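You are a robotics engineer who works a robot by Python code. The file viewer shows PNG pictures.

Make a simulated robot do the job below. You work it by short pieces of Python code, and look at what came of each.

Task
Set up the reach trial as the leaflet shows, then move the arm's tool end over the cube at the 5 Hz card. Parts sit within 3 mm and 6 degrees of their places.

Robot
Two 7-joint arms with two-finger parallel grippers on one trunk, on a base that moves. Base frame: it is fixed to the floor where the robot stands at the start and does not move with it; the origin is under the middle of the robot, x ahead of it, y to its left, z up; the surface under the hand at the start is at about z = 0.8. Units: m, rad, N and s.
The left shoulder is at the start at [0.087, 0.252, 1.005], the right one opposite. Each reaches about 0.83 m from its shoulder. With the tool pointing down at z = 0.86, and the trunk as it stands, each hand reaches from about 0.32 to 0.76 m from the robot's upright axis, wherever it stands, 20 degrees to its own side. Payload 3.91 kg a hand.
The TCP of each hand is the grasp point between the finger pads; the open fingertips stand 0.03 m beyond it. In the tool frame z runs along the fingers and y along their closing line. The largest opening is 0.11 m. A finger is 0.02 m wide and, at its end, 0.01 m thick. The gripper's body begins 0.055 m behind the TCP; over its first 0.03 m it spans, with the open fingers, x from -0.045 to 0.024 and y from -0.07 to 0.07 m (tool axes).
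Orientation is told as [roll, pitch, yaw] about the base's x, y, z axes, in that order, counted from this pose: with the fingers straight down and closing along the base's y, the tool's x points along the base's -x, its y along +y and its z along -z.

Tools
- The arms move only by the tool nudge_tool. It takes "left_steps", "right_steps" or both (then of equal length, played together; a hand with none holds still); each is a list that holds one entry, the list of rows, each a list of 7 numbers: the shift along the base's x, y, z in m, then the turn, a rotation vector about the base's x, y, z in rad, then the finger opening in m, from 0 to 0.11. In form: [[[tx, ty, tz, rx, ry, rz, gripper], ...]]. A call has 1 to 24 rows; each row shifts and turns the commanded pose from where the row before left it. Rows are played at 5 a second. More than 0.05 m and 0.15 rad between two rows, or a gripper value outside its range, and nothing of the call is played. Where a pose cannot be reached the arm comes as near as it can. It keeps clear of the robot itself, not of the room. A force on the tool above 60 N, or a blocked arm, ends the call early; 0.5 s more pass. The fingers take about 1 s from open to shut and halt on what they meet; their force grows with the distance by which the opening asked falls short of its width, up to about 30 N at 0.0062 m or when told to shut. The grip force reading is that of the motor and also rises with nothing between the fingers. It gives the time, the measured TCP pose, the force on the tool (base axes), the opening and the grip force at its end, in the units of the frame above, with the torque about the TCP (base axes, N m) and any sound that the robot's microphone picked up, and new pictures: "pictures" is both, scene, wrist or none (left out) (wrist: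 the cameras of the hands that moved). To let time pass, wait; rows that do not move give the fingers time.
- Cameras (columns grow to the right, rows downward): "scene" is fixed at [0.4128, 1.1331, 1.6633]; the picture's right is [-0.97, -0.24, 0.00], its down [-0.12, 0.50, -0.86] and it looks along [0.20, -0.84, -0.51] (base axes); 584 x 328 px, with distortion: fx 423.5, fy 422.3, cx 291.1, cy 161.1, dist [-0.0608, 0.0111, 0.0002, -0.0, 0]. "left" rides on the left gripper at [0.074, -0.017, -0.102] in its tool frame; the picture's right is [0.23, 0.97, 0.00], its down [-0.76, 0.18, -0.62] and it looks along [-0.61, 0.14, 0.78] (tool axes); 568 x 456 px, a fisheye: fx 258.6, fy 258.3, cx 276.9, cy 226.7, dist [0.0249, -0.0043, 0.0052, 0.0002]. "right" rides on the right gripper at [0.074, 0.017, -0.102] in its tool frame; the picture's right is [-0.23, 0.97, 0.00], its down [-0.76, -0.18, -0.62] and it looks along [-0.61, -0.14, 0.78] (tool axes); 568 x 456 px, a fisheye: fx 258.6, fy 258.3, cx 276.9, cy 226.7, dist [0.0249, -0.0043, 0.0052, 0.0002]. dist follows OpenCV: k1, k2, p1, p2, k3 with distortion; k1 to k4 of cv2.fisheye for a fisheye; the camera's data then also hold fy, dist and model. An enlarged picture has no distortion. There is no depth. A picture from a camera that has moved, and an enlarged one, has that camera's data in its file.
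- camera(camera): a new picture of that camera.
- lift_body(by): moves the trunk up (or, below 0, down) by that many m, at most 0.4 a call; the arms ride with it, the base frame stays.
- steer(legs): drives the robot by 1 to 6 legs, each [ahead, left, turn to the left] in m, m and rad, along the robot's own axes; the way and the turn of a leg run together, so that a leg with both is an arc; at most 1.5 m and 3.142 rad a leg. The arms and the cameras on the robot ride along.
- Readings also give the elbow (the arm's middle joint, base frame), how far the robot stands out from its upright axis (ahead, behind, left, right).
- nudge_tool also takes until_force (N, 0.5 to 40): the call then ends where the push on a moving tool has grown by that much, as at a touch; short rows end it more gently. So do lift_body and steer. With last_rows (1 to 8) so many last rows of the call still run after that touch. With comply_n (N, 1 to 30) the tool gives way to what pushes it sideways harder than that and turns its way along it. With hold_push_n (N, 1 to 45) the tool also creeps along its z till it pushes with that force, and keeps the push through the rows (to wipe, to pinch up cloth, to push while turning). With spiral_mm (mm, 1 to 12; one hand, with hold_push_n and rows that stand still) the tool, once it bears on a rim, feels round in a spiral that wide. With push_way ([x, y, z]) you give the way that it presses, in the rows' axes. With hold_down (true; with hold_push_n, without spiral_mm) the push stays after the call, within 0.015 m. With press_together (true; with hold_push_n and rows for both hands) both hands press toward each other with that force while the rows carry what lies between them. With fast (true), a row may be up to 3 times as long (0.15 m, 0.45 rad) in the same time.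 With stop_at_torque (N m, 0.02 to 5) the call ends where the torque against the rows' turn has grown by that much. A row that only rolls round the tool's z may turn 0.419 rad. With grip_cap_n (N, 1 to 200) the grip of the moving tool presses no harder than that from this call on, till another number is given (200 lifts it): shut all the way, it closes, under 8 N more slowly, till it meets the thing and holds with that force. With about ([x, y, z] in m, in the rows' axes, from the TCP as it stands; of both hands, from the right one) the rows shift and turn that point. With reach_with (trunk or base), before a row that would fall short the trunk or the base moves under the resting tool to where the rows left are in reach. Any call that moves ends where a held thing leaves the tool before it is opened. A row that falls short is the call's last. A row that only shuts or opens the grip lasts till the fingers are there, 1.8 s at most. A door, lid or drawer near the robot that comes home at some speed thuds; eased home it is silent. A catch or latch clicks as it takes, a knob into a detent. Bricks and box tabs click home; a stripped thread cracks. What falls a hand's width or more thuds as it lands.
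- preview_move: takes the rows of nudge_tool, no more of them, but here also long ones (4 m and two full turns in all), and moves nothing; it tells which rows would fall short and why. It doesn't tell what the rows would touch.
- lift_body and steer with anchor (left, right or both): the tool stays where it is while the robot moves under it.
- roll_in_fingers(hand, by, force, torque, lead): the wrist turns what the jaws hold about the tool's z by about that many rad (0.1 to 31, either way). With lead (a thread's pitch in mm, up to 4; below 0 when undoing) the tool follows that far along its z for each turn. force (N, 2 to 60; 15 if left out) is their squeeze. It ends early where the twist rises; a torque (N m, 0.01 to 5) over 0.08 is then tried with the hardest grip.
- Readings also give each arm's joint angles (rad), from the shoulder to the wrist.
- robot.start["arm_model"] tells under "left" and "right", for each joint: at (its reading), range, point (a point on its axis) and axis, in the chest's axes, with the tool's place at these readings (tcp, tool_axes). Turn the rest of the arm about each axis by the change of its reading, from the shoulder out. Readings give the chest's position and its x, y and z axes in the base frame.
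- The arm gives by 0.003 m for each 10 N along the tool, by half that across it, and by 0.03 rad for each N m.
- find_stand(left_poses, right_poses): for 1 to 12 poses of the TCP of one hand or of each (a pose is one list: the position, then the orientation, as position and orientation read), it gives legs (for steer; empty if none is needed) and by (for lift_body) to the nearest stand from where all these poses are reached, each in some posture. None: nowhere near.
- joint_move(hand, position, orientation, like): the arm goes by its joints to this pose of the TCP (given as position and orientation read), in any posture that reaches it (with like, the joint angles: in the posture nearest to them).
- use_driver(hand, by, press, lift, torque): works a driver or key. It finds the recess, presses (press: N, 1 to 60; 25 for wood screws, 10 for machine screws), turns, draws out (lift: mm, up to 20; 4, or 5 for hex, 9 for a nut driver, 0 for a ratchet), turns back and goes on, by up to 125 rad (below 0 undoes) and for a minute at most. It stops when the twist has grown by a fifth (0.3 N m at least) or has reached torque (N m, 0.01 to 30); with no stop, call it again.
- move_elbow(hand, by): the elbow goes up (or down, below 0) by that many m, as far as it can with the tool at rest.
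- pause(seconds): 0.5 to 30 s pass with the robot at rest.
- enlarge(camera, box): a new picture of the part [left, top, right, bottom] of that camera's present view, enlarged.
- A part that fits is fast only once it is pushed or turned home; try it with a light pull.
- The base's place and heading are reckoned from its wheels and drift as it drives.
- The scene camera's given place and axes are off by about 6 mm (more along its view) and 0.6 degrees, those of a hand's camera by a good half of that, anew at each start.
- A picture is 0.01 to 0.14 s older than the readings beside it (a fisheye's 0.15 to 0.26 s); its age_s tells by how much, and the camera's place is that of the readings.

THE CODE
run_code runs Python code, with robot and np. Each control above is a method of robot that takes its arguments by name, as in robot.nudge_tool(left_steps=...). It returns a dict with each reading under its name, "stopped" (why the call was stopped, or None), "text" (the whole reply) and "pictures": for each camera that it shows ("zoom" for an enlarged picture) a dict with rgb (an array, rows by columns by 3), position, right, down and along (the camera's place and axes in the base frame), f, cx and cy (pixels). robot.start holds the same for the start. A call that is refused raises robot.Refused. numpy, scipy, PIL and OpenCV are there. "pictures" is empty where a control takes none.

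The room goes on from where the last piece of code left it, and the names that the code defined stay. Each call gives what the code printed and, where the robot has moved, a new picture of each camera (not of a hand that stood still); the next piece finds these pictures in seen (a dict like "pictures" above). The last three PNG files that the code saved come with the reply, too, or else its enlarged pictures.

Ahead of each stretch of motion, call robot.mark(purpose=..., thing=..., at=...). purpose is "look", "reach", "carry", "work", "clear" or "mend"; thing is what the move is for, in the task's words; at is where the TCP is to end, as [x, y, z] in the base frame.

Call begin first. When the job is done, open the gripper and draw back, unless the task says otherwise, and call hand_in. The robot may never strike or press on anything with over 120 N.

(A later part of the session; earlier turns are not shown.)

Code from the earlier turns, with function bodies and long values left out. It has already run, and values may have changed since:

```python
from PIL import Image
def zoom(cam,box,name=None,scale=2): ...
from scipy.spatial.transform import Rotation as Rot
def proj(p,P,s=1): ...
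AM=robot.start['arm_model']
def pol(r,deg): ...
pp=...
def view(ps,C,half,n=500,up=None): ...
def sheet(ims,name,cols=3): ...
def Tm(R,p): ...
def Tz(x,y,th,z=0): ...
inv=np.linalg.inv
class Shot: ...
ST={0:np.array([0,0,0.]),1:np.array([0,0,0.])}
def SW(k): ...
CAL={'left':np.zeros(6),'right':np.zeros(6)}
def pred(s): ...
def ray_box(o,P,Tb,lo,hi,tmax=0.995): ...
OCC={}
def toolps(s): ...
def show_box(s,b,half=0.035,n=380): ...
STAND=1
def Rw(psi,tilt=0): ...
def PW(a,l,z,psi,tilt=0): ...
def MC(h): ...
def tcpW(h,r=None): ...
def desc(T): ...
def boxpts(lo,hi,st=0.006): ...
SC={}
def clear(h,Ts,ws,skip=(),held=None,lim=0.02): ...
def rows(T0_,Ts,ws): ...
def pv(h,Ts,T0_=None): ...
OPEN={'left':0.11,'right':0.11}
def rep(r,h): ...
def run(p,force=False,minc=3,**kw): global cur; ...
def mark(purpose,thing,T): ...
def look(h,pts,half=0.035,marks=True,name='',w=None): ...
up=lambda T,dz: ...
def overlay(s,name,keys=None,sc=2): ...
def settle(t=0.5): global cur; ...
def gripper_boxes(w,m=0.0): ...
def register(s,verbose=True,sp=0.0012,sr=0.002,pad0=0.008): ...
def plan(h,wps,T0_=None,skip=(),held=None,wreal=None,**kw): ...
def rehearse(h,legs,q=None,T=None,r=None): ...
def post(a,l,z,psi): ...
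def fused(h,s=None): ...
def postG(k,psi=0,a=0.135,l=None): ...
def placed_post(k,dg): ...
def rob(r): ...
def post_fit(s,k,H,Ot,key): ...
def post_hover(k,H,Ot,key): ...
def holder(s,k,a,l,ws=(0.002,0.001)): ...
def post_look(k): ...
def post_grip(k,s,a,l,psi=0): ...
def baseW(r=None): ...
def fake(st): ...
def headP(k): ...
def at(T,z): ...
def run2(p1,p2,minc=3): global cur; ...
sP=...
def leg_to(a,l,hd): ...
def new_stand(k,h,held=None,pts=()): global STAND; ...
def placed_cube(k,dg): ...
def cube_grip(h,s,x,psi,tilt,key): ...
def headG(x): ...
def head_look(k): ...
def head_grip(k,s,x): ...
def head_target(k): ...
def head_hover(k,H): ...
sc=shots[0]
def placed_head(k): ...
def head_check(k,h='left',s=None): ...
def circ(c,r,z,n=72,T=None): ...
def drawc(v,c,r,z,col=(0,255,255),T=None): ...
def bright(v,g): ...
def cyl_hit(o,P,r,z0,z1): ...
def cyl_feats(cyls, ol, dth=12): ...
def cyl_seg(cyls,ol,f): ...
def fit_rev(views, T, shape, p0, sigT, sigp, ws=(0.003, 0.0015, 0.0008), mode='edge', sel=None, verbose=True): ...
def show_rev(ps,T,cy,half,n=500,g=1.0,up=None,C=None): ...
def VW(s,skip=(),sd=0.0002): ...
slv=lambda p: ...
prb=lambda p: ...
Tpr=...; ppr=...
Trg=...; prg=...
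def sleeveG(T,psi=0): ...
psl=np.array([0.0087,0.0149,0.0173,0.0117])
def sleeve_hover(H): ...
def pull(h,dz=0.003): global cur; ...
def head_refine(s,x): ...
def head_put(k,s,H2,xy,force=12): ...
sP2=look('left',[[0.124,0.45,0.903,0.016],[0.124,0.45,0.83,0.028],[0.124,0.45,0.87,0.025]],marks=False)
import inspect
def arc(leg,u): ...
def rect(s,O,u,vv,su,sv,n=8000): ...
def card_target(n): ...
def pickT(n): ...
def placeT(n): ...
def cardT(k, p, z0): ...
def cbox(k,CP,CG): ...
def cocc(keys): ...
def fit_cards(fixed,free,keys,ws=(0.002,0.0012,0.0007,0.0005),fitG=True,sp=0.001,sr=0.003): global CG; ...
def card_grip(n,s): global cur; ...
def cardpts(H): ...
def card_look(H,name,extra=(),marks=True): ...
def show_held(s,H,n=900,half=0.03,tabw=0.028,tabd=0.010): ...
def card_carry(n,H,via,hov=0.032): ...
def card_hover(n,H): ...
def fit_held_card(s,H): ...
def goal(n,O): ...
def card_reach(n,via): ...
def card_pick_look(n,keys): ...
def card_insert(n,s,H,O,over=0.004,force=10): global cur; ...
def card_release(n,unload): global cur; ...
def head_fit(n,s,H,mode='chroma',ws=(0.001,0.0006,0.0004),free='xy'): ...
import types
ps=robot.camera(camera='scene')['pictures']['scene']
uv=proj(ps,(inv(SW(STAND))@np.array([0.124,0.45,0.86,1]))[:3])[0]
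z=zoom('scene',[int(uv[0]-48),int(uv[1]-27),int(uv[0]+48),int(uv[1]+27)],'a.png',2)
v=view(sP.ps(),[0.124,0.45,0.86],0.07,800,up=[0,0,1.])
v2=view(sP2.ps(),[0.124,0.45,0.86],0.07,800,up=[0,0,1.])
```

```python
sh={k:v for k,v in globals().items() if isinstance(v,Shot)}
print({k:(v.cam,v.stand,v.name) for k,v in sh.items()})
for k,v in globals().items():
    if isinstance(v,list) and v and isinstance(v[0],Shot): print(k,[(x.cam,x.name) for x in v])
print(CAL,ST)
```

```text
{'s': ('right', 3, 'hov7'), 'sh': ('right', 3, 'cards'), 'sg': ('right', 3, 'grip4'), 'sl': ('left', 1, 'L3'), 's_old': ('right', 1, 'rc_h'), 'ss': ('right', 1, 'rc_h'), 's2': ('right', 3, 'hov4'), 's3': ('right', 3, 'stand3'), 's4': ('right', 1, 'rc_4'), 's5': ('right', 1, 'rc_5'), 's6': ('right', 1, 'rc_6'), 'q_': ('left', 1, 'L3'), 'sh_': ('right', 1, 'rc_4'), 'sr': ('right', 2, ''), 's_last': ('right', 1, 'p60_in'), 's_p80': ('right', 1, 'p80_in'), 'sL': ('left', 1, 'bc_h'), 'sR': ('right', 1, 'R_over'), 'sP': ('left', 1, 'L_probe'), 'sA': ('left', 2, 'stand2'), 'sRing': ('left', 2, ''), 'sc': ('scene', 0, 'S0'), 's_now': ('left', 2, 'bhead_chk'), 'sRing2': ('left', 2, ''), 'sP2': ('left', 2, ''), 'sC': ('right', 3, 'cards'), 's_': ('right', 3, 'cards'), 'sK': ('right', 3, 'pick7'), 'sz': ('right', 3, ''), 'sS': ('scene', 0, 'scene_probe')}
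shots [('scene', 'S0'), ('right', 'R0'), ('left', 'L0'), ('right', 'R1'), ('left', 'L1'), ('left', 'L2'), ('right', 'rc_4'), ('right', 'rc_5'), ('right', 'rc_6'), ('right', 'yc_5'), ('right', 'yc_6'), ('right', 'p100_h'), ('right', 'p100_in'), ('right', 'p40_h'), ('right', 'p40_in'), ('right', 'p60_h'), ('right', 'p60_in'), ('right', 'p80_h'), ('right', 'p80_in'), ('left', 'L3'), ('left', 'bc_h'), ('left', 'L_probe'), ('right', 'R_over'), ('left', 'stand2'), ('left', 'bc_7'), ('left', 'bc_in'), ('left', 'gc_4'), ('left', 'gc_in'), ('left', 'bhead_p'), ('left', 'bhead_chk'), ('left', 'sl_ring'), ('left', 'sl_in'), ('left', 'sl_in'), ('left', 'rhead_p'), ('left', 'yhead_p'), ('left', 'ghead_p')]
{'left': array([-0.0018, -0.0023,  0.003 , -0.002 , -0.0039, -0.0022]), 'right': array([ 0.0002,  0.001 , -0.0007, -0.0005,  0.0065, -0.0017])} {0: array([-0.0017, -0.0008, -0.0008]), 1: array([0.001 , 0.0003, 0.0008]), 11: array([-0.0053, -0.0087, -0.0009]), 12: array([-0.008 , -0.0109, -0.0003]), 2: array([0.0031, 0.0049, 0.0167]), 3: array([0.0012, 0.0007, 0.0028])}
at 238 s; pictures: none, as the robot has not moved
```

```python
TSC=sc.T.copy()
def scene_shot(pts,r=27):
    p=robot.camera(camera='scene')['pictures']['scene']; s=Shot('scene',[p],0,'scene'); s.T=TSC.copy(); tl=[p]
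    for C in pts:
        uv=proj(s.ps()[0],np.array(C[:3],float))[0]; tl.append(zoom('scene',[int(uv[0]-r*16/9),int(uv[1]-r),int(uv[0]+r*16/9),int(uv[1]+r)]))
    s.tiles=tl; s.eo=[]; return s
sS=scene_shot([[0.124,0.45,0.86]])
prb2=lambda p:[(p[0],-0.048,0.0),(p[1],0.0,p[2])]
Tp0=Tz(0.1236,0.4498,0,0.8905)
Tp,pp=fit_rev([VW(sP),VW(sP2),VW(sS)],Tp0,prb2,[0.004,0.0098,0.017],[0.002,0.002,0.003,0.03,0.03,0],[0.0003,0.001,0.003],ws=(0.002,0.001,0.0006),sel=lambda f:not(f[0]==0 and f[1]!='s'))
sheet([show_rev(x.ps(),Tp,prb2(pp),0.04,600,g=1.4,up=[0,0,1.]) for x in (sP,sP2,sS)],'a.png',3)
# virtual stand
def toy(t1,t2):
    E=np.array(pol(0.11,t1)); return E,E+pol(0.052,t1+t2),E+pol(0.10,t1+t2)
def knobT(t1,t2,z=0.964,dpsi=0): K=toy(t1,t2)[1]; return PW(K[0],K[1],z,t1+t2+dpsi)
def virtual(a,l,hd):
    D=Tz(a,l,np.radians(hd))@inv(baseW())@Tz(*ST[STAND]); return np.array([D[0,3],D[1,3],np.arctan2(D[1,0],D[0,0])])
keep=ST[STAND].copy()
try:
  for st in [(-0.358,0.028,-28),(-0.358,0.028,-35),(-0.358,0.0,-30)]:
    ST[STAND]=keep; ST[STAND]=virtual(*st); print(st,np.round(baseW()[:2,3],3))
    for psi in (-60,-90):
        L=[PW(0,-0.21,1.085,psi),PW(0,-0.21,0.9725,psi),PW(0,-0.21,1.0,psi),knobT(-90,0,1.0),knobT(-90,0),knobT(-90,36),knobT(-90,72),knobT(-52,72),knobT(-14,72),knobT(-14,72,1.05)]
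        print(psi,pv('left',[PW(0.05,0.1,1.085,0)]+L))
    rehearse('left',[('to',[PW(0.05,0.1,1.085,0)])]+[(str(i),[T]) for i,T in enumerate(L)])
finally: ST[STAND]=keep
```

```text
rev [0.1227 0.4499 0.8954] axis [-0.0263 -0.0027  0.9996] shape [0.0039 0.0099 0.0149] n 123 med 0.18
(-0.358, 0.028, -28) [-0.358  0.028]
-60 every row is in reach
-90 every row is in reach
to q [ 1.82  1.01 -0.9   2.39  1.9  -1.99  1.91] E [0.116 0.37  1.141] {} {4: 0.12, 6: 0.02}
0 q [ 1.97  0.04 -1.18  1.61  1.55 -1.96  0.47] E [0.103 0.057 1.159] {} {4: 0.14, 6: 0.0}
1 q [ 1.79  0.09 -1.33  1.67  1.38 -1.81  0.45] E [0.105 0.072 1.095] {} {6: 0.08}
2 q [ 1.83  0.08 -1.29  1.67  1.42 -1.85  0.46] E [0.106 0.069 1.11 ] {} {}
3 q [ 1.8   0.2  -1.27  1.86  1.45 -1.87  0.53] E [0.122 0.107 1.102] {} {6: 0.13}
4 q [ 1.75  0.22 -1.32  1.87  1.38 -1.82  0.51] E [0.12  0.113 1.083] {} {}
5 q [ 1.72  0.27 -1.27  1.84  1.36 -1.85  1.05] E [0.125 0.131 1.075] {} {}
6 q [ 1.67  0.35 -1.21  1.89  1.34 -1.89  1.63] E [0.129 0.158 1.064] {'elbow/c4': (34.9, 5)} {6: 0.12}
7 q [ 1.62  0.54 -1.11  1.9   1.33 -1.9   2.08] E [0.134 0.225 1.06 ] {'elbow/c4': (27.3, 3), 'fore/c4': (34.3, 3)} {6: 0.1}
8 q [ 1.52  0.79 -1.    2.06  1.37 -1.91  2.64] E [0.122 0.31  1.056] {'elbow/c4': (30.4, 0), 'fore/c4': (37.4, 0)} {6: 0.09}
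9 q [ 1.74  0.77 -0.99  2.03  1.58 -2.01  2.7 ] E [0.138 0.297 1.109] {} {6: 0.0}
(-0.358, 0.028, -35) [-0.358  0.028]
-60 every row is in reach
-90 every row is in reach
to q [ 1.8   1.21 -0.85  2.49  1.98 -1.95  1.94] E [0.126 0.372 1.151] {} {4: 0.02, 6: 0.06}
0 q [ 1.94  0.19 -1.15  1.74  1.58 -1.98  0.58] E [0.13  0.041 1.151] {} {4: 0.04, 6: 0.0}
1 q [ 1.76  0.24 -1.29  1.81  1.39 -1.83  0.55] E [0.131 0.059 1.088] {} {6: 0.05}
2 q [ 1.8   0.23 -1.26  1.8   1.44 -1.87  0.56] E [0.132 0.055 1.102] {} {6: 0.13}
3 q [ 1.77  0.35 -1.23  1.98  1.47 -1.89  0.63] E [0.147 0.093 1.096] {} {6: 0.12}
4 q [ 1.71  0.36 -1.28  1.99  1.4  -1.84  0.6 ] E [0.145 0.099 1.076] {} {}
5 q [ 1.68  0.42 -1.23  1.97  1.38 -1.87  1.14] E [0.149 0.12  1.07 ] {} {6: 0.14}
6 q [ 1.64  0.5  -1.17  2.02  1.37 -1.9   1.72] E [0.153 0.149 1.061] {'elbow/c4': (32.7, 5), 'fore/c4': (39.7, 5)} {6: 0.11}
7 q [ 1.58  0.72 -1.07  2.03  1.37 -1.89  2.16] E [0.157 0.223 1.062] {'elbow/c4': (27.2, 2), 'fore/c4': (34.2, 2)} {6: 0.11}
8 q [ 1.47  0.99 -0.96  2.18  1.42 -1.86  2.7 ] E [0.141 0.315 1.071] {'elbow/c4': (37.1, 0)} {6: 0.11}
9 q [ 1.67  0.95 -0.9   2.15  1.63 -2.01  2.77] E [0.155 0.296 1.108] {} {6: 0.0}
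(-0.358, 0.0, -30) [-0.358  0.   ]
-60 every row is in reach
-90 every row is in reach
to q [ 1.8   1.18 -0.85  2.46  1.95 -1.96  1.85] E [0.1   0.377 1.149] {} {4: 0.05, 6: 0.05}
0 q [ 1.94  0.15 -1.15  1.76  1.59 -1.98  0.55] E [0.122 0.045 1.151] {} {4: 0.07, 6: 0.0}
1 q [ 1.76  0.2  -1.3   1.83  1.39 -1.84  0.52] E [0.122 0.063 1.087] {} {6: 0.05}
2 q [ 1.8   0.19 -1.27  1.82  1.44 -1.87  0.53] E [0.123 0.059 1.102] {} {6: 0.13}
3 q [ 1.77  0.32 -1.24  2.    1.48 -1.89  0.58] E [0.136 0.098 1.095] {} {6: 0.11}
4 q [ 1.72  0.33 -1.29  2.    1.4  -1.85  0.56] E [0.134 0.105 1.076] {} {}
5 q [ 1.69  0.39 -1.24  1.98  1.38 -1.87  1.09] E [0.137 0.125 1.069] {} {6: 0.14}
6 q [ 1.64  0.47 -1.18  2.02  1.37 -1.9   1.67] E [0.139 0.154 1.06 ] {'elbow/c4': (30.9, 5), 'fore/c4': (37.9, 5)} {6: 0.11}
7 q [ 1.59  0.67 -1.08  2.01  1.36 -1.9   2.1 ] E [0.14  0.224 1.061] {'elbow/c4': (25.8, 2), 'fore/c4': (32.8, 2)} {6: 0.1}
8 q [ 1.48  0.94 -0.97  2.15  1.41 -1.87  2.63] E [0.119 0.313 1.067] {'elbow/c4': (32.5, 0), 'fore/c4': (39.5, 0)} {6: 0.11}
9 q [ 1.69  0.91 -0.92  2.12  1.62 -2.01  2.69] E [0.135 0.297 1.108] {} {6: 0.0}
at 238 s; pictures: scene, a.png
```

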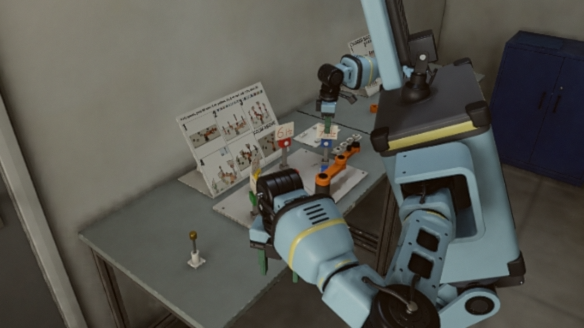

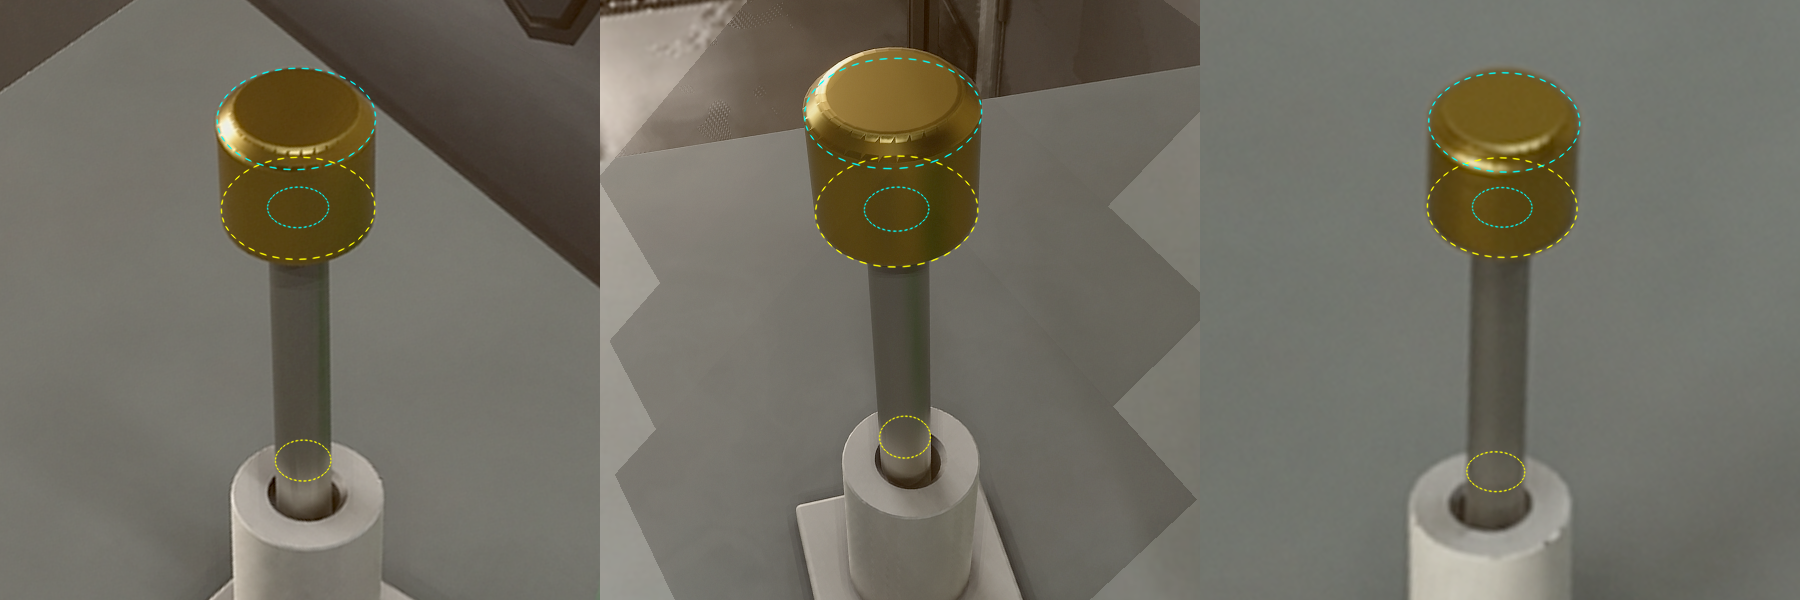

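```python
card_release('7',0.003)
def probeG(Tp,psi,dz=0.0306):
    # tool coaxial with the probe; Tp's origin is the lower rim of the head's cylinder
    z=Tp[:3,2]; ax=np.cross([0,0,1.],z); Rl=Rot.from_rotvec(ax).as_matrix()
    return Tm(Rl@Rw(psi),Tp[:3,3]+z*dz)
G=probeG(Tp,40); print(desc(G))
p1=plan('right',[(at(tcpW('right'),1.05),0.03)])
p2=plan('left',[(up(G,0.07),0.044),(up(G,0.03),0.044)],rc=0.025)
mark('reach','probe',G)
if run2(p1,p2):
    settle(); sQ=look('left',[[0.123,0.45,0.903,0.02],[0.124,0.45,0.87,0.025],[0.125,0.45,0.835,0.022],[0.125,0.45,0.805,0.03]],name='probe_pick',marks=False)
    sQ.T=fused('left')@MC('left'); print(desc(fused('left')))
    Image.fromarray(show_rev(sQ.ps(),Tp,prb2(pp),0.05,900,g=1.4,up=[0,0,1.])['rgb']).save('a.png')
    z=zoom('scene',[225,110,355,215],'b.png',2)
```

```text
stopped: None | a 0.1183 l -0.2028 z 0.9769 roll -0.23 pitch -0.11 psi 30.35 | F [0.2, -0.5, -0.5] Tq [-0.05, 0.02, -0.01] w 0.0301 gf 0.0 
  q [1.948, 1.452, -1.484, 2.227, 1.581, -1.604, 0.642] elbow [-0.03  -0.478  1.158]
  >> right joints allow a turn about the tool's z of: [2.269, -3.665]
a 0.1219 l 0.4498 z 0.9260 roll -0.85 pitch -1.26 psi 40.01
2 rows; every row is in reach ; clearance {'fing/c7': (12.2, 0)} arm {} elbow end [-0.021 -0.469  1.171] tight joints {}
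11 rows; every row is in reach ; clearance {'fing/probe': (17.1, 32)} arm {} elbow end [-0.184  0.5    1.103] tight joints {6: 0.13}
stopped: None | a 0.1194 l -0.2042 z 1.0519 roll -0.23 pitch -0.11 psi 30.35 | F [-0.2, 0.2, 0.7] Tq [0.01, 0.0, -0.02] w 0.0301 gf 0.1 
  q [2.105, 1.422, -1.37, 2.192, 1.751, -1.803, 0.66] elbow [-0.019 -0.47   1.168]
  >> left joints allow a turn about the tool's z of: [3.84, -2.094]
  >> right joints allow a turn about the tool's z of: [2.269, -3.665]
stopped: None | a 0.1213 l 0.4498 z 0.9547 roll -0.86 pitch -1.43 psi 40.09 | F [-0.1, -0.7, 1.1] Tq [-0.01, 0.02, -0.03] w 0.0443 gf 0.0 
  q [1.84, 0.496, -1.281, 1.213, 1.344, -1.682, 0.981] elbow [-0.185  0.505  1.108]
  >> left joints allow a turn about the tool's z of: [3.84, -2.094]
  >> right joints allow a turn about the tool's z of: [2.269, -3.665]
a 0.1213 l 0.4495 z 0.9555 roll -0.95 pitch -1.40 psi 40.08
at 242 s; pictures: scene, right, left, a.png, b.png
```

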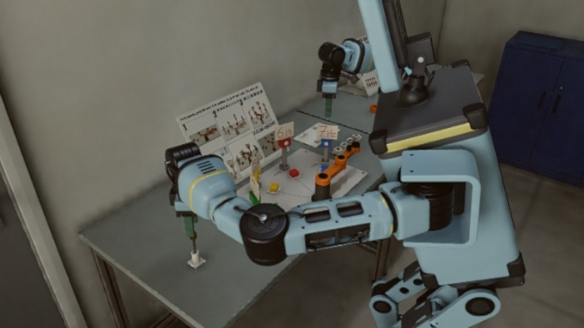

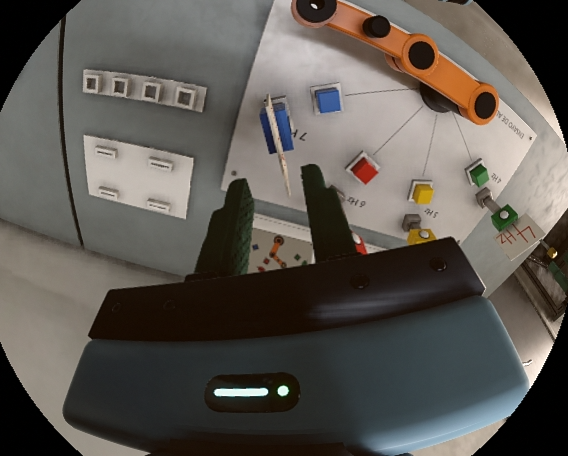

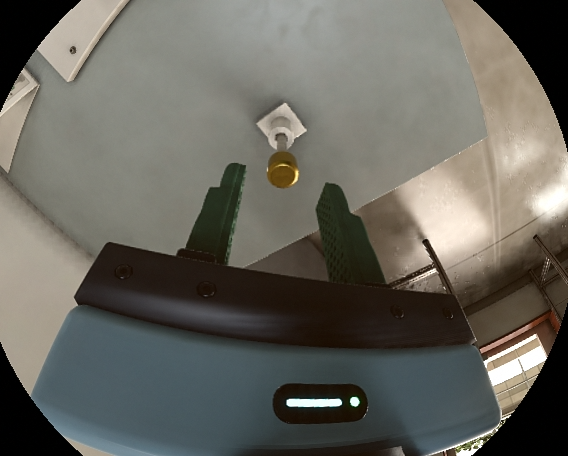

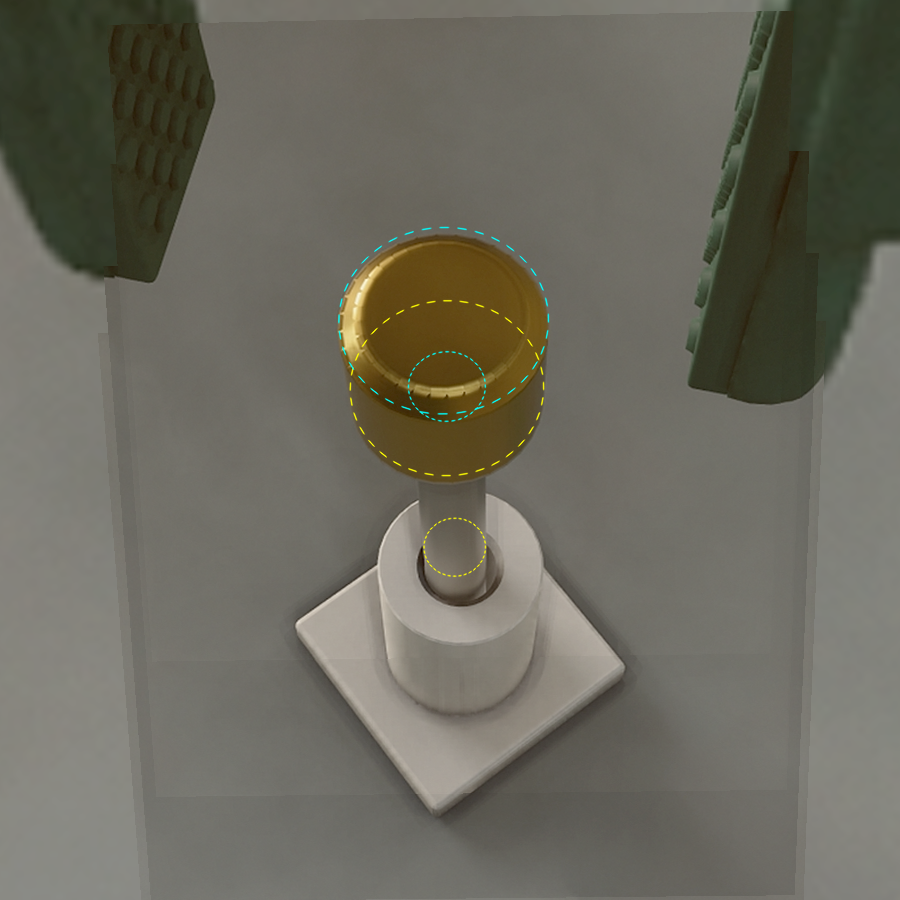

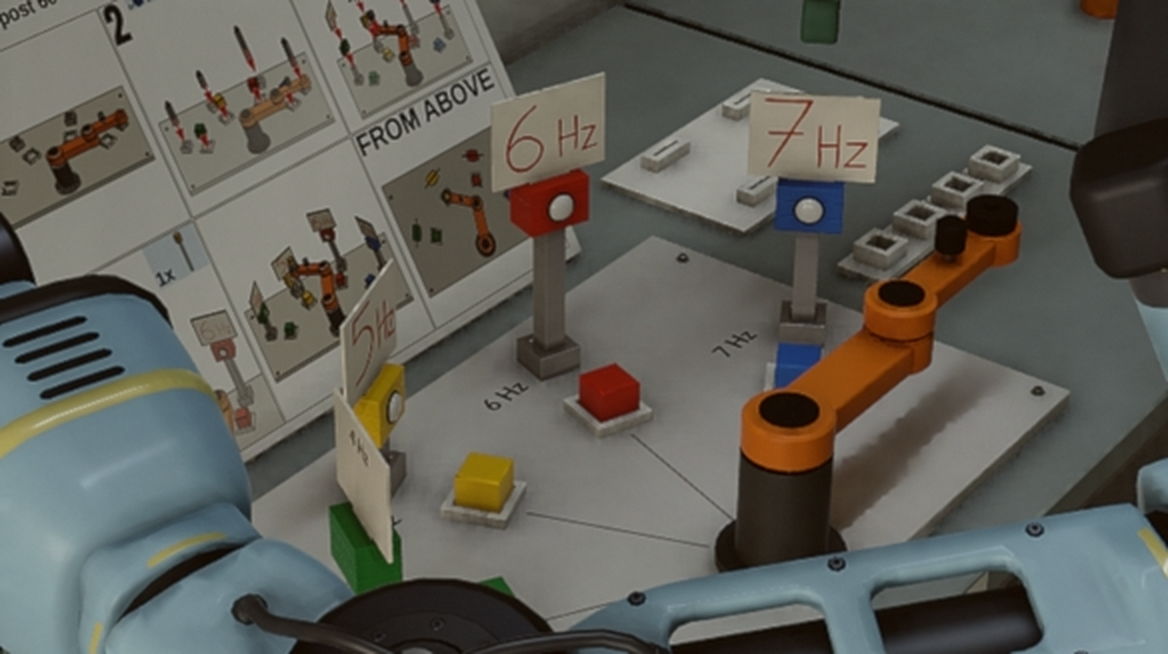

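```python
sQ.Tt=sQ.T@inv(MC('left'))
selp=lambda f:not(f[0]==0 and f[1]!='s')
Tq,_=fit_rev([VW(sQ)],Tp,prb2,pp,[0.002,0.002,0.0005,0.002,0.002,0],[0,0,0],ws=(0.002,0.001,0.0006),sel=selp)
G=probeG(Tq,40); print(desc(G),'| now',desc(sQ.Tt))
ax=Tq[:3,2]; sh_=lambda d:Tm(np.eye(3),ax*d)@G
R_=rows(sQ.Tt,[sh_(0.016),sh_(0.004),G],[0.04,0.036,0.032])
cur=robot.nudge_tool(left_steps=[R_+[[0,0,0,0,0,0,0.0]]]); OPEN['left']=0.0; rep(cur,'left')
HPr=inv(G)@Tq; print(np.round(HPr,4))
def probe_look(name,extra=(),marks=False):
    Tt=tcpW('left'); pts=[[*(Tt@HPr@[0,0,z,1])[:3],r] for z,r in ((0.007,0.018),(-0.03,0.02),(-0.06,0.02),(-0.088,0.015))]
    s=look('left',pts+list(extra),name=name,marks=marks); return s
sg=probe_look('probe_grip')
Image.fromarray(show_rev(toolps(sg),HPr,prb2(pp),0.045,900,g=1.6,up=[0,0,-1.])['rgb']).save('a.png')
```

```text
rev [0.1224 0.4494 0.895 ] axis [-0.0264 -0.0029  0.9996] shape [0.0039 0.0099 0.0149] n 40 med 0.21
a 0.1216 l 0.4493 z 0.9256 roll -0.85 pitch -1.26 psi 40.01 | now a 0.1213 l 0.4495 z 0.9555 roll -0.95 pitch -1.40 psi 40.08
stopped: None | a 0.1210 l 0.4501 z 0.9263 roll -0.74 pitch -1.03 psi 40.20 | F [-0.1, -0.8, 0.3] Tq [-0.02, -0.04, 0.02] w 0.0191 gf 30.3 
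  q [1.791, 0.489, -1.288, 1.196, 1.318, -1.641, 0.969] elbow [-0.185  0.504  1.095]
  >> left joints allow a turn about the tool's z of: [3.84, -2.094]
[[-0.766  -0.6428  0.     -0.    ]
 [-0.6428  0.766   0.     -0.    ]
 [-0.     -0.     -1.      0.0306]
 [ 0.      0.      0.      1.    ]]
at 244 s; pictures: scene, left, a.png
```

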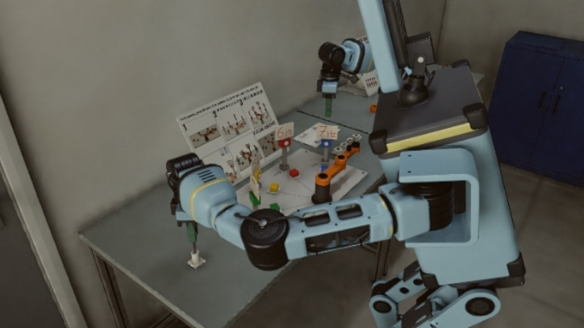

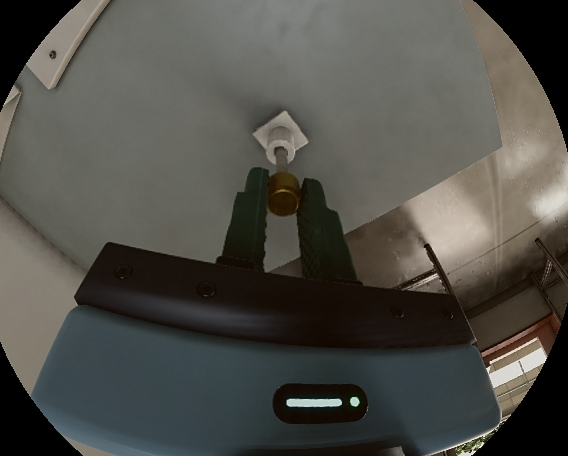

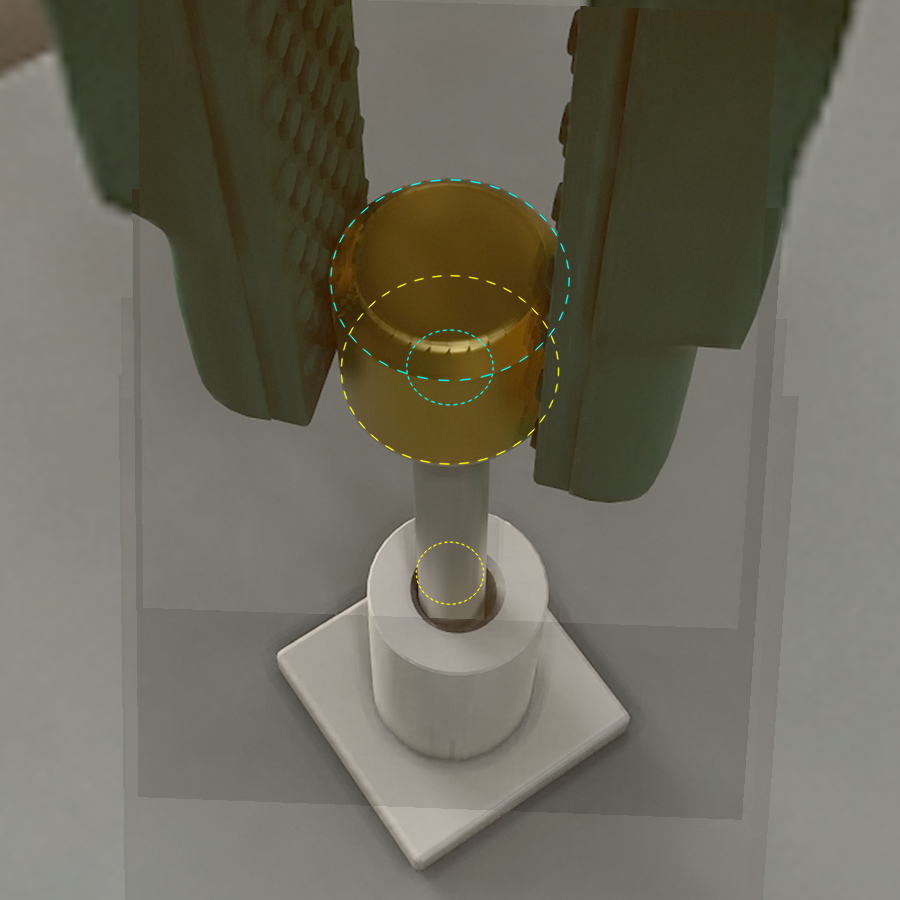

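```python
mark('carry','probe',PW(0,-0.21,0.973,-90))
T0=tcpW('left'); Ts=[Tm(np.eye(3),ax*d)@T0 for d in (0.008,0.022,0.04,0.058,0.07)]
cur=robot.nudge_tool(left_steps=[rows(T0,Ts,[0.0]*5)]); rep(cur,'left'); settle()
sg=probe_look('probe_up'); sg.T=fused('left')@MC('left'); sg.Tt=fused('left')
Pw=sg.Tt@HPr; sS=scene_shot([(Pw@[0,0,-0.04,1])[:3]],27)
prb3=lambda p:[(p[0],-p[3],0.0),(p[1],0.0,p[2])]
pp3=np.r_[pp,0.088]
sheet([show_rev(toolps(sg),HPr,prb3(pp3),0.045,800,g=1.6,up=[0,0,-1.]),show_rev(sS.ps(),Pw,prb3(pp3),0.06,800,g=1.6,up=[0,0,1.])],'a.png',2)
sheet([bright(view(toolps(sg),(HPr@[0,0,-0.085,1])[:3],0.014,700,up=[0,0,-1.]),1.6),bright(view(sS.ps(),(Pw@[0,0,-0.085,1])[:3],0.014,700,up=[0,0,1.]),1.6)],'b.png',2)
```

```text
stopped: None | a 0.1194 l 0.4485 z 0.9956 roll -0.74 pitch -1.03 psi 40.20 | F [-0.1, 0.0, -0.4] Tq [-0.01, -0.01, -0.01] w 0.0184 gf 29.9 
  q [1.916, 0.494, -1.269, 1.213, 1.389, -1.754, 0.988] elbow [-0.181  0.507  1.128]
  >> left joints allow a turn about the tool's z of: [3.84, -2.094]
at 246 s; pictures: scene, left, a.png, b.png
```

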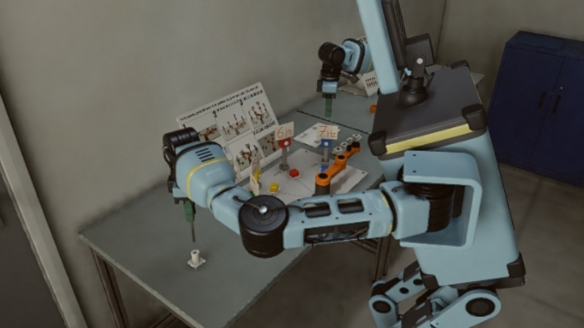

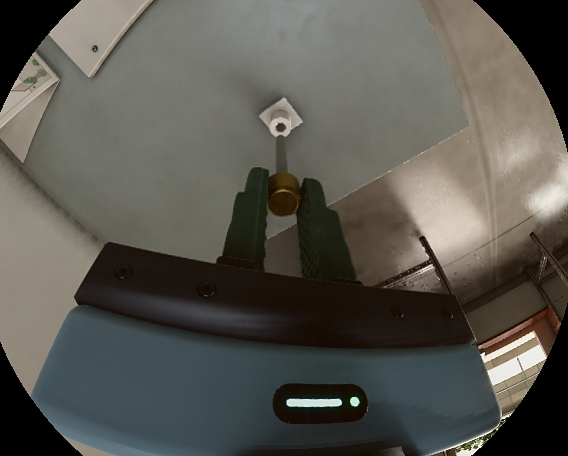

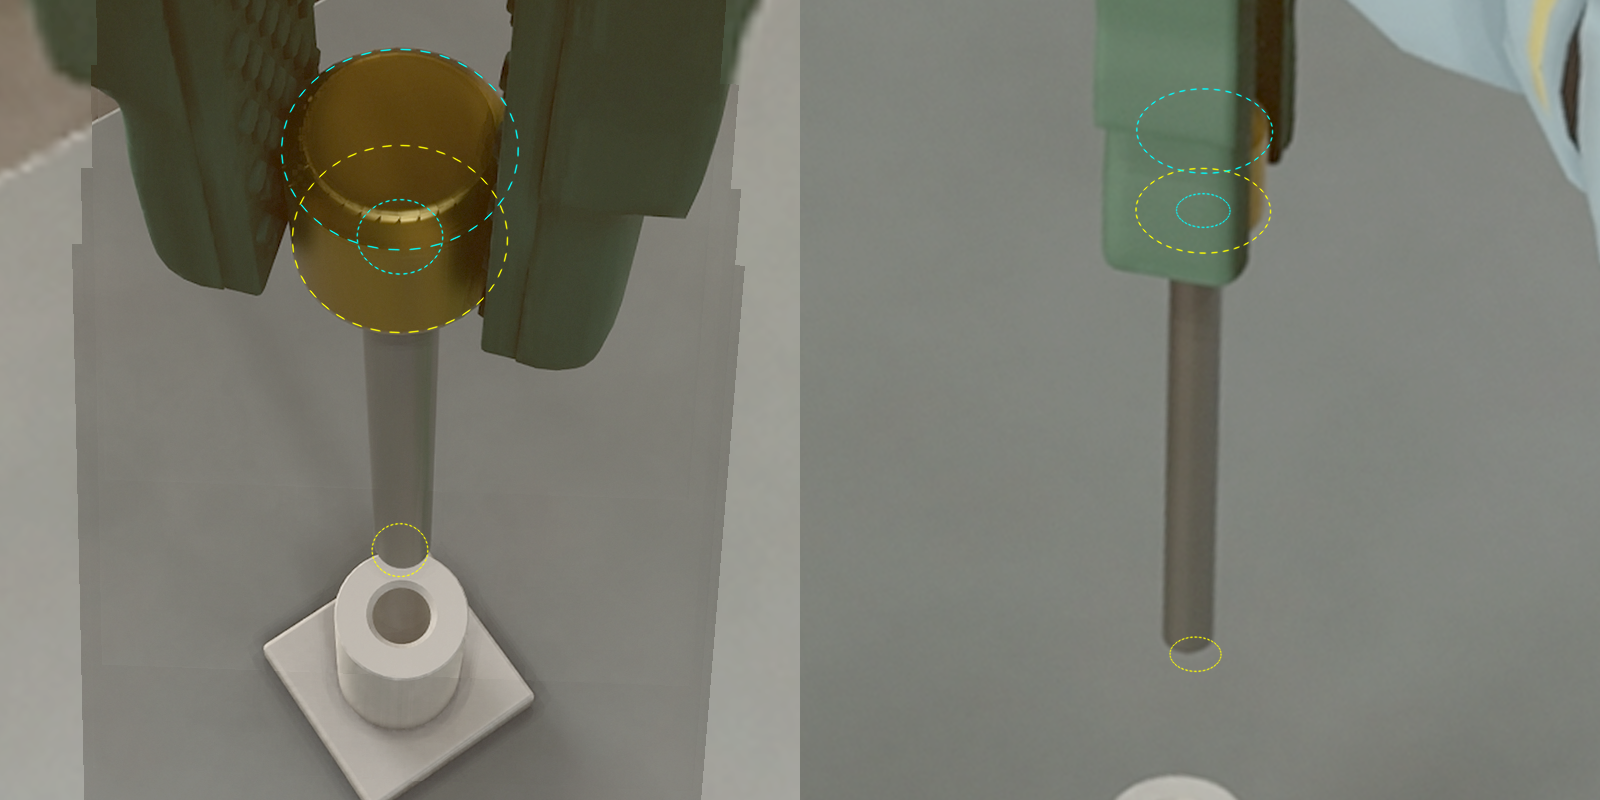

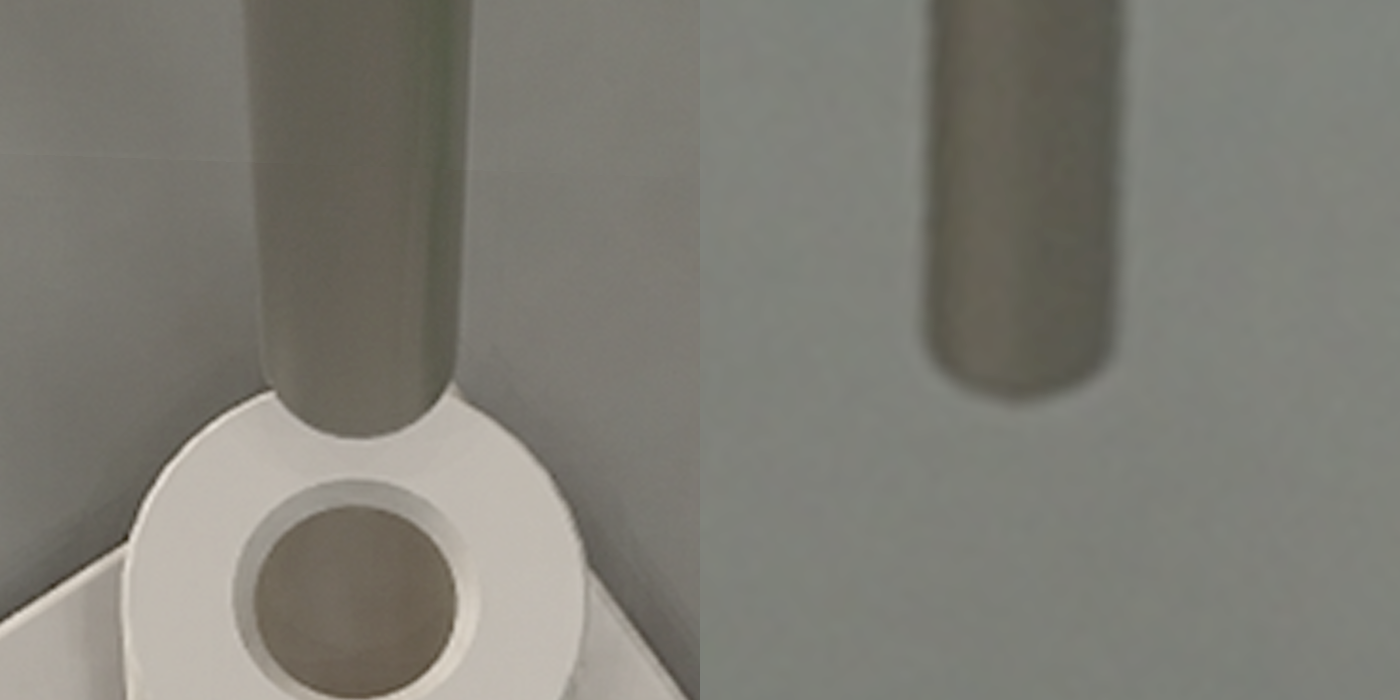

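```python
Tc=MC('left'); blp=[(np.eye(4),lo,hi) for lo,hi in gripper_boxes(sg.w+0.002,0.001)]
occT=lambda o,C:any(ray_box(o,C,*b) for b in blp)
selq=lambda f:not(f[0]==0 and f[1]=='t')
pp3=np.r_[pp,0.0845]
Ha,pa=fit_rev([(toolps(sg),Tc,occT,0.0002)],HPr,prb3,pp3,[0.0005,0.0005,0.0005,0.001,0.001,0],[0.0002,0,0,0.003],ws=(0.002,0.001,0.0006),sel=selq)
occS=lambda o,C:(inv(Pw)@np.r_[C,1])[2]>-0.018
Tb_,pb=fit_rev([(sS.ps(),sS.T,occS,0.0002)],Pw,prb3,pp3,[0.002,0.002,0.0,0.02,0.02,0],[0.0003,0,0,0.004],ws=(0.002,0.001,0.0006),sel=lambda f:f[0]==0 and f[1]!='t')
print('pred axis',Pw[:3,2],Pw[:3,3], 'view dir',(Pw[:3,3]-sS.T[:3,3]))
Tb2,pb2=fit_rev([(sS.ps(),sS.T,occS,0.0002)],Pw,prb3,pp3,[0.001,0.001,0.0,0.004,0.004,0],[0.0003,0,0,0.004],ws=(0.002,0.001,0.0006),sel=lambda f:f[0]==0 and f[1]!='t')
print('wrist-fit axis in W',(sg.Tt@Ha)[:3,2], 'tip in tool',(Ha@[0,0,-pa[3],1])[:3])
```

```text
rev [ 0.0002 -0.0002  0.0302] axis [ 0.0005  0.0019 -1.    ] shape [0.0039 0.0099 0.0149 0.0843] n 59 med 0.30
rev [0.121  0.4491 0.9647] axis [-0.027  -0.0013  0.9996] shape [0.0039 0.0099 0.0149 0.0844] n 40 med 0.09
pred axis [-0.0225  0.0002  0.9997] [0.1204 0.4484 0.9647] view dir [ 0.7212 -0.5402 -0.7016]
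rev [0.121  0.4491 0.9647] axis [-0.0247 -0.0025  0.9997] shape [0.0039 0.0099 0.0149 0.0843] n 40 med 0.09
wrist-fit axis in W [-0.0241  0.0013  0.9997] tip in tool [ 0.0001 -0.0004  0.1145]
at 246 s; pictures: none, as the robot has not moved
```

```python
HPr=Ha; pp3=pa
def probepts(H):
    P=np.vstack([boxpts([-0.004,-0.004,-0.086],[0.004,0.004,0],0.004),boxpts([-0.01,-0.01,-0.002],[0.01,0.01,0.017],0.005)]); return P@H[:3,:3].T+H[:3,3]
SC.pop('probe',None)
stA=(-0.358,0.028,-28); BA_=Tz(stA[0],stA[1],np.radians(stA[2])); B0=baseW()
Thov=PW(0,-0.21,1.085,-90); Tpre=B0@inv(BA_)@Thov; print(desc(Tpre))
p=plan('left',[(PW(0.07,0.33,1.075,5),0),(Tpre,0)],held=probepts(HPr),wreal=0.019,rc=0.04)
leg=leg_to(*stA); print(leg)
for h,T,hd in (('left',Tpre,probepts(HPr)),('right',tcpW('right'),None)):
    Ts=[B0@arc(leg,u)@inv(B0)@T for u in np.linspace(0.01,1,60)]
    print(h,clear(h,Ts,0.02 if h=='left' else 0.03,held=hd,lim=0.04),desc(Ts[-1]))
if run(p): print(cur['left_grip_width'])
```

```text
a 0.0398 l 0.1329 z 1.0850 roll 0.00 pitch 0.00 psi -39.16
12 rows; every row is in reach ; clearance {} arm {} elbow end [-0.101  0.387  1.171] tight joints {6: 0.08}
[0.012152308260318266, 0.023741472820655137, -0.887363299647465]
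left {'held/knob': (18.2, 51), 'held/sleeve': (27.8, 58), 'held/toyring': (37.8, 57), 'held/toyfore': (38.8, 57)} a -0.0000 l -0.2100 z 1.0850 roll 0.00 pitch 0.00 psi -90.00
right {} a -0.2110 l -0.4845 z 1.0518 roll -0.23 pitch -0.11 psi -20.49
stopped: None | a 0.0411 l 0.1331 z 1.0864 roll -0.40 pitch -0.00 psi -39.50 | F [0.4, -0.8, -1.4] Tq [0.01, 0.0, 0.01] w 0.0184 gf 30.3 
  q [2.194, 0.099, -1.419, 1.602, 1.768, -1.731, 0.445] elbow [-0.114  0.396  1.221]
  >> left joints allow a turn about the tool's z of: [3.316, -2.618]
0.0184
at 248 s; pictures: scene, left
```

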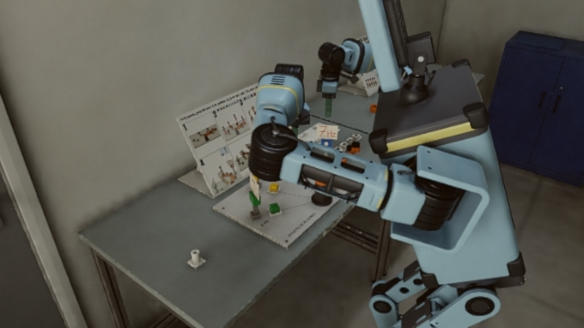

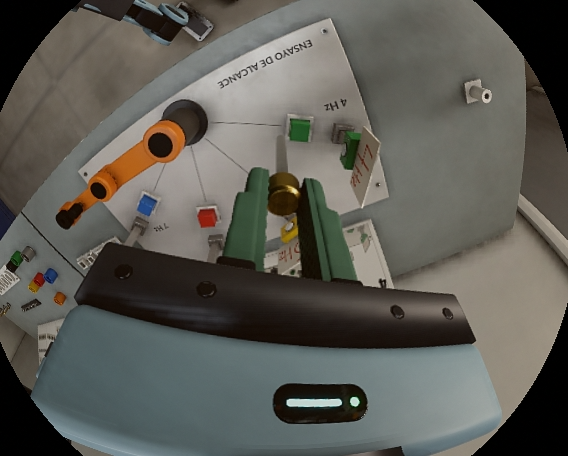

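```python
sU=look('left',[[*card_target('4')[:3,3],0.05],[0,0,0.9,0.03],[0,-0.11,0.92,0.03],[0,-0.19,0.93,0.05]],name='L_pre'); 
OCC['held']=[(sU.T@inv(MC('left'))@HPr,[-0.011,-0.011,-0.087],[0.011,0.011,0.02])]; register(sU); OCC.pop('held')
Image.fromarray(show_box(sU,(card_target('4'),0.002,0.076,0,0.056),0.06,800)['rgb']).save('b.png')
leg=leg_to(*stA); B0=baseW()
robot.mark(purpose='carry',thing='probe',at=[round(float(x),4) for x in (inv(SW(STAND))@PW(0,-0.21,0.973,-90))[:3,3]])
cur=robot.steer(legs=[leg]); print(cur['stopped']); settle(0.7)
s4=new_stand(4,'left',held=(HPr@Tz(0,0,0,-0.086),(0.018,0.018,0.105)),pts=[[0,-0.21,0.935,0.025],[0,-0.162,0.94,0.02]])
rep(cur,'left'); rep(cur,'right'); overlay(s4,'ov.png')
```

```text
reg ['4', 'E', 'D', 'C', 'l4', 'l6', 'l7'] {'F4': 5, 'S4': 9, 'F6': 2, 'F7': 6, 'S7': 13, 'B': 44, 'L4': 8, 'L5': 7, 'L6': 8, 'L7': 2} med 0.80 dev [  0.8  -3.7  -1.8  -5.5  17.1 -13.1] 
  tool: a 0.0398 l 0.1386 z 1.0844 roll -0.08 pitch -0.19 psi -38.39
None
['6', '7', 'l6', 'l7']
reg ['6', '7', 'l6', 'l7'] {'F5': 3, 'S5': 12, 'F6': 2, 'S6': 13, 'F7': 6, 'S7': 9, 'B': 26, 'L5': 5, 'L6': 7, 'L7': 3} med 0.52 dev [  0.8  -4.   -5.4  -4.7  12.7 -10. ] 
  tool: a -0.0027 l -0.2044 z 1.0869 roll 0.12 pitch -0.48 psi -90.10
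ST [-0.0016  0.0076  0.0185]
reg ['6', '7', 'l6', 'l7'] {'F5': 3, 'S5': 12, 'F6': 2, 'S6': 13, 'F7': 6, 'S7': 9, 'B': 26, 'L5': 5, 'L6': 7, 'L7': 3} med 0.54 dev [ 0.2  1.4 -1.1 -3.7  2.5  1.8] 
  tool: a -0.0024 l -0.2046 z 1.0869 roll 0.08 pitch -0.44 psi -90.09
ST [-0.0013  0.0073  0.0187]
base [-0.3616  0.0317  0.    ] -27.580841033787227
stopped: None | a -0.0040 l -0.2054 z 1.0868 roll -0.06 pitch -0.34 psi -90.03 | F [0.1, -0.1, -0.9] Tq [-0.01, -0.01, -0.02] w 0.0184 gf 30.0 
  q [2.194, 0.101, -1.419, 1.609, 1.763, -1.726, 0.45] elbow [0.101 0.081 1.222]
stopped: None | a -0.2146 l -0.4789 z 1.0506 roll -0.23 pitch -0.11 psi -20.19 | F [-0.2, 0.1, 0.3] Tq [-0.01, 0.02, 0.0] w 0.0301 gf 0.0 
  q [2.1, 1.424, -1.372, 2.192, 1.749, -1.799, 0.656] elbow [-0.508 -0.54   1.17 ]
at 252 s; pictures: scene, right, left, b.png, ov.png
```

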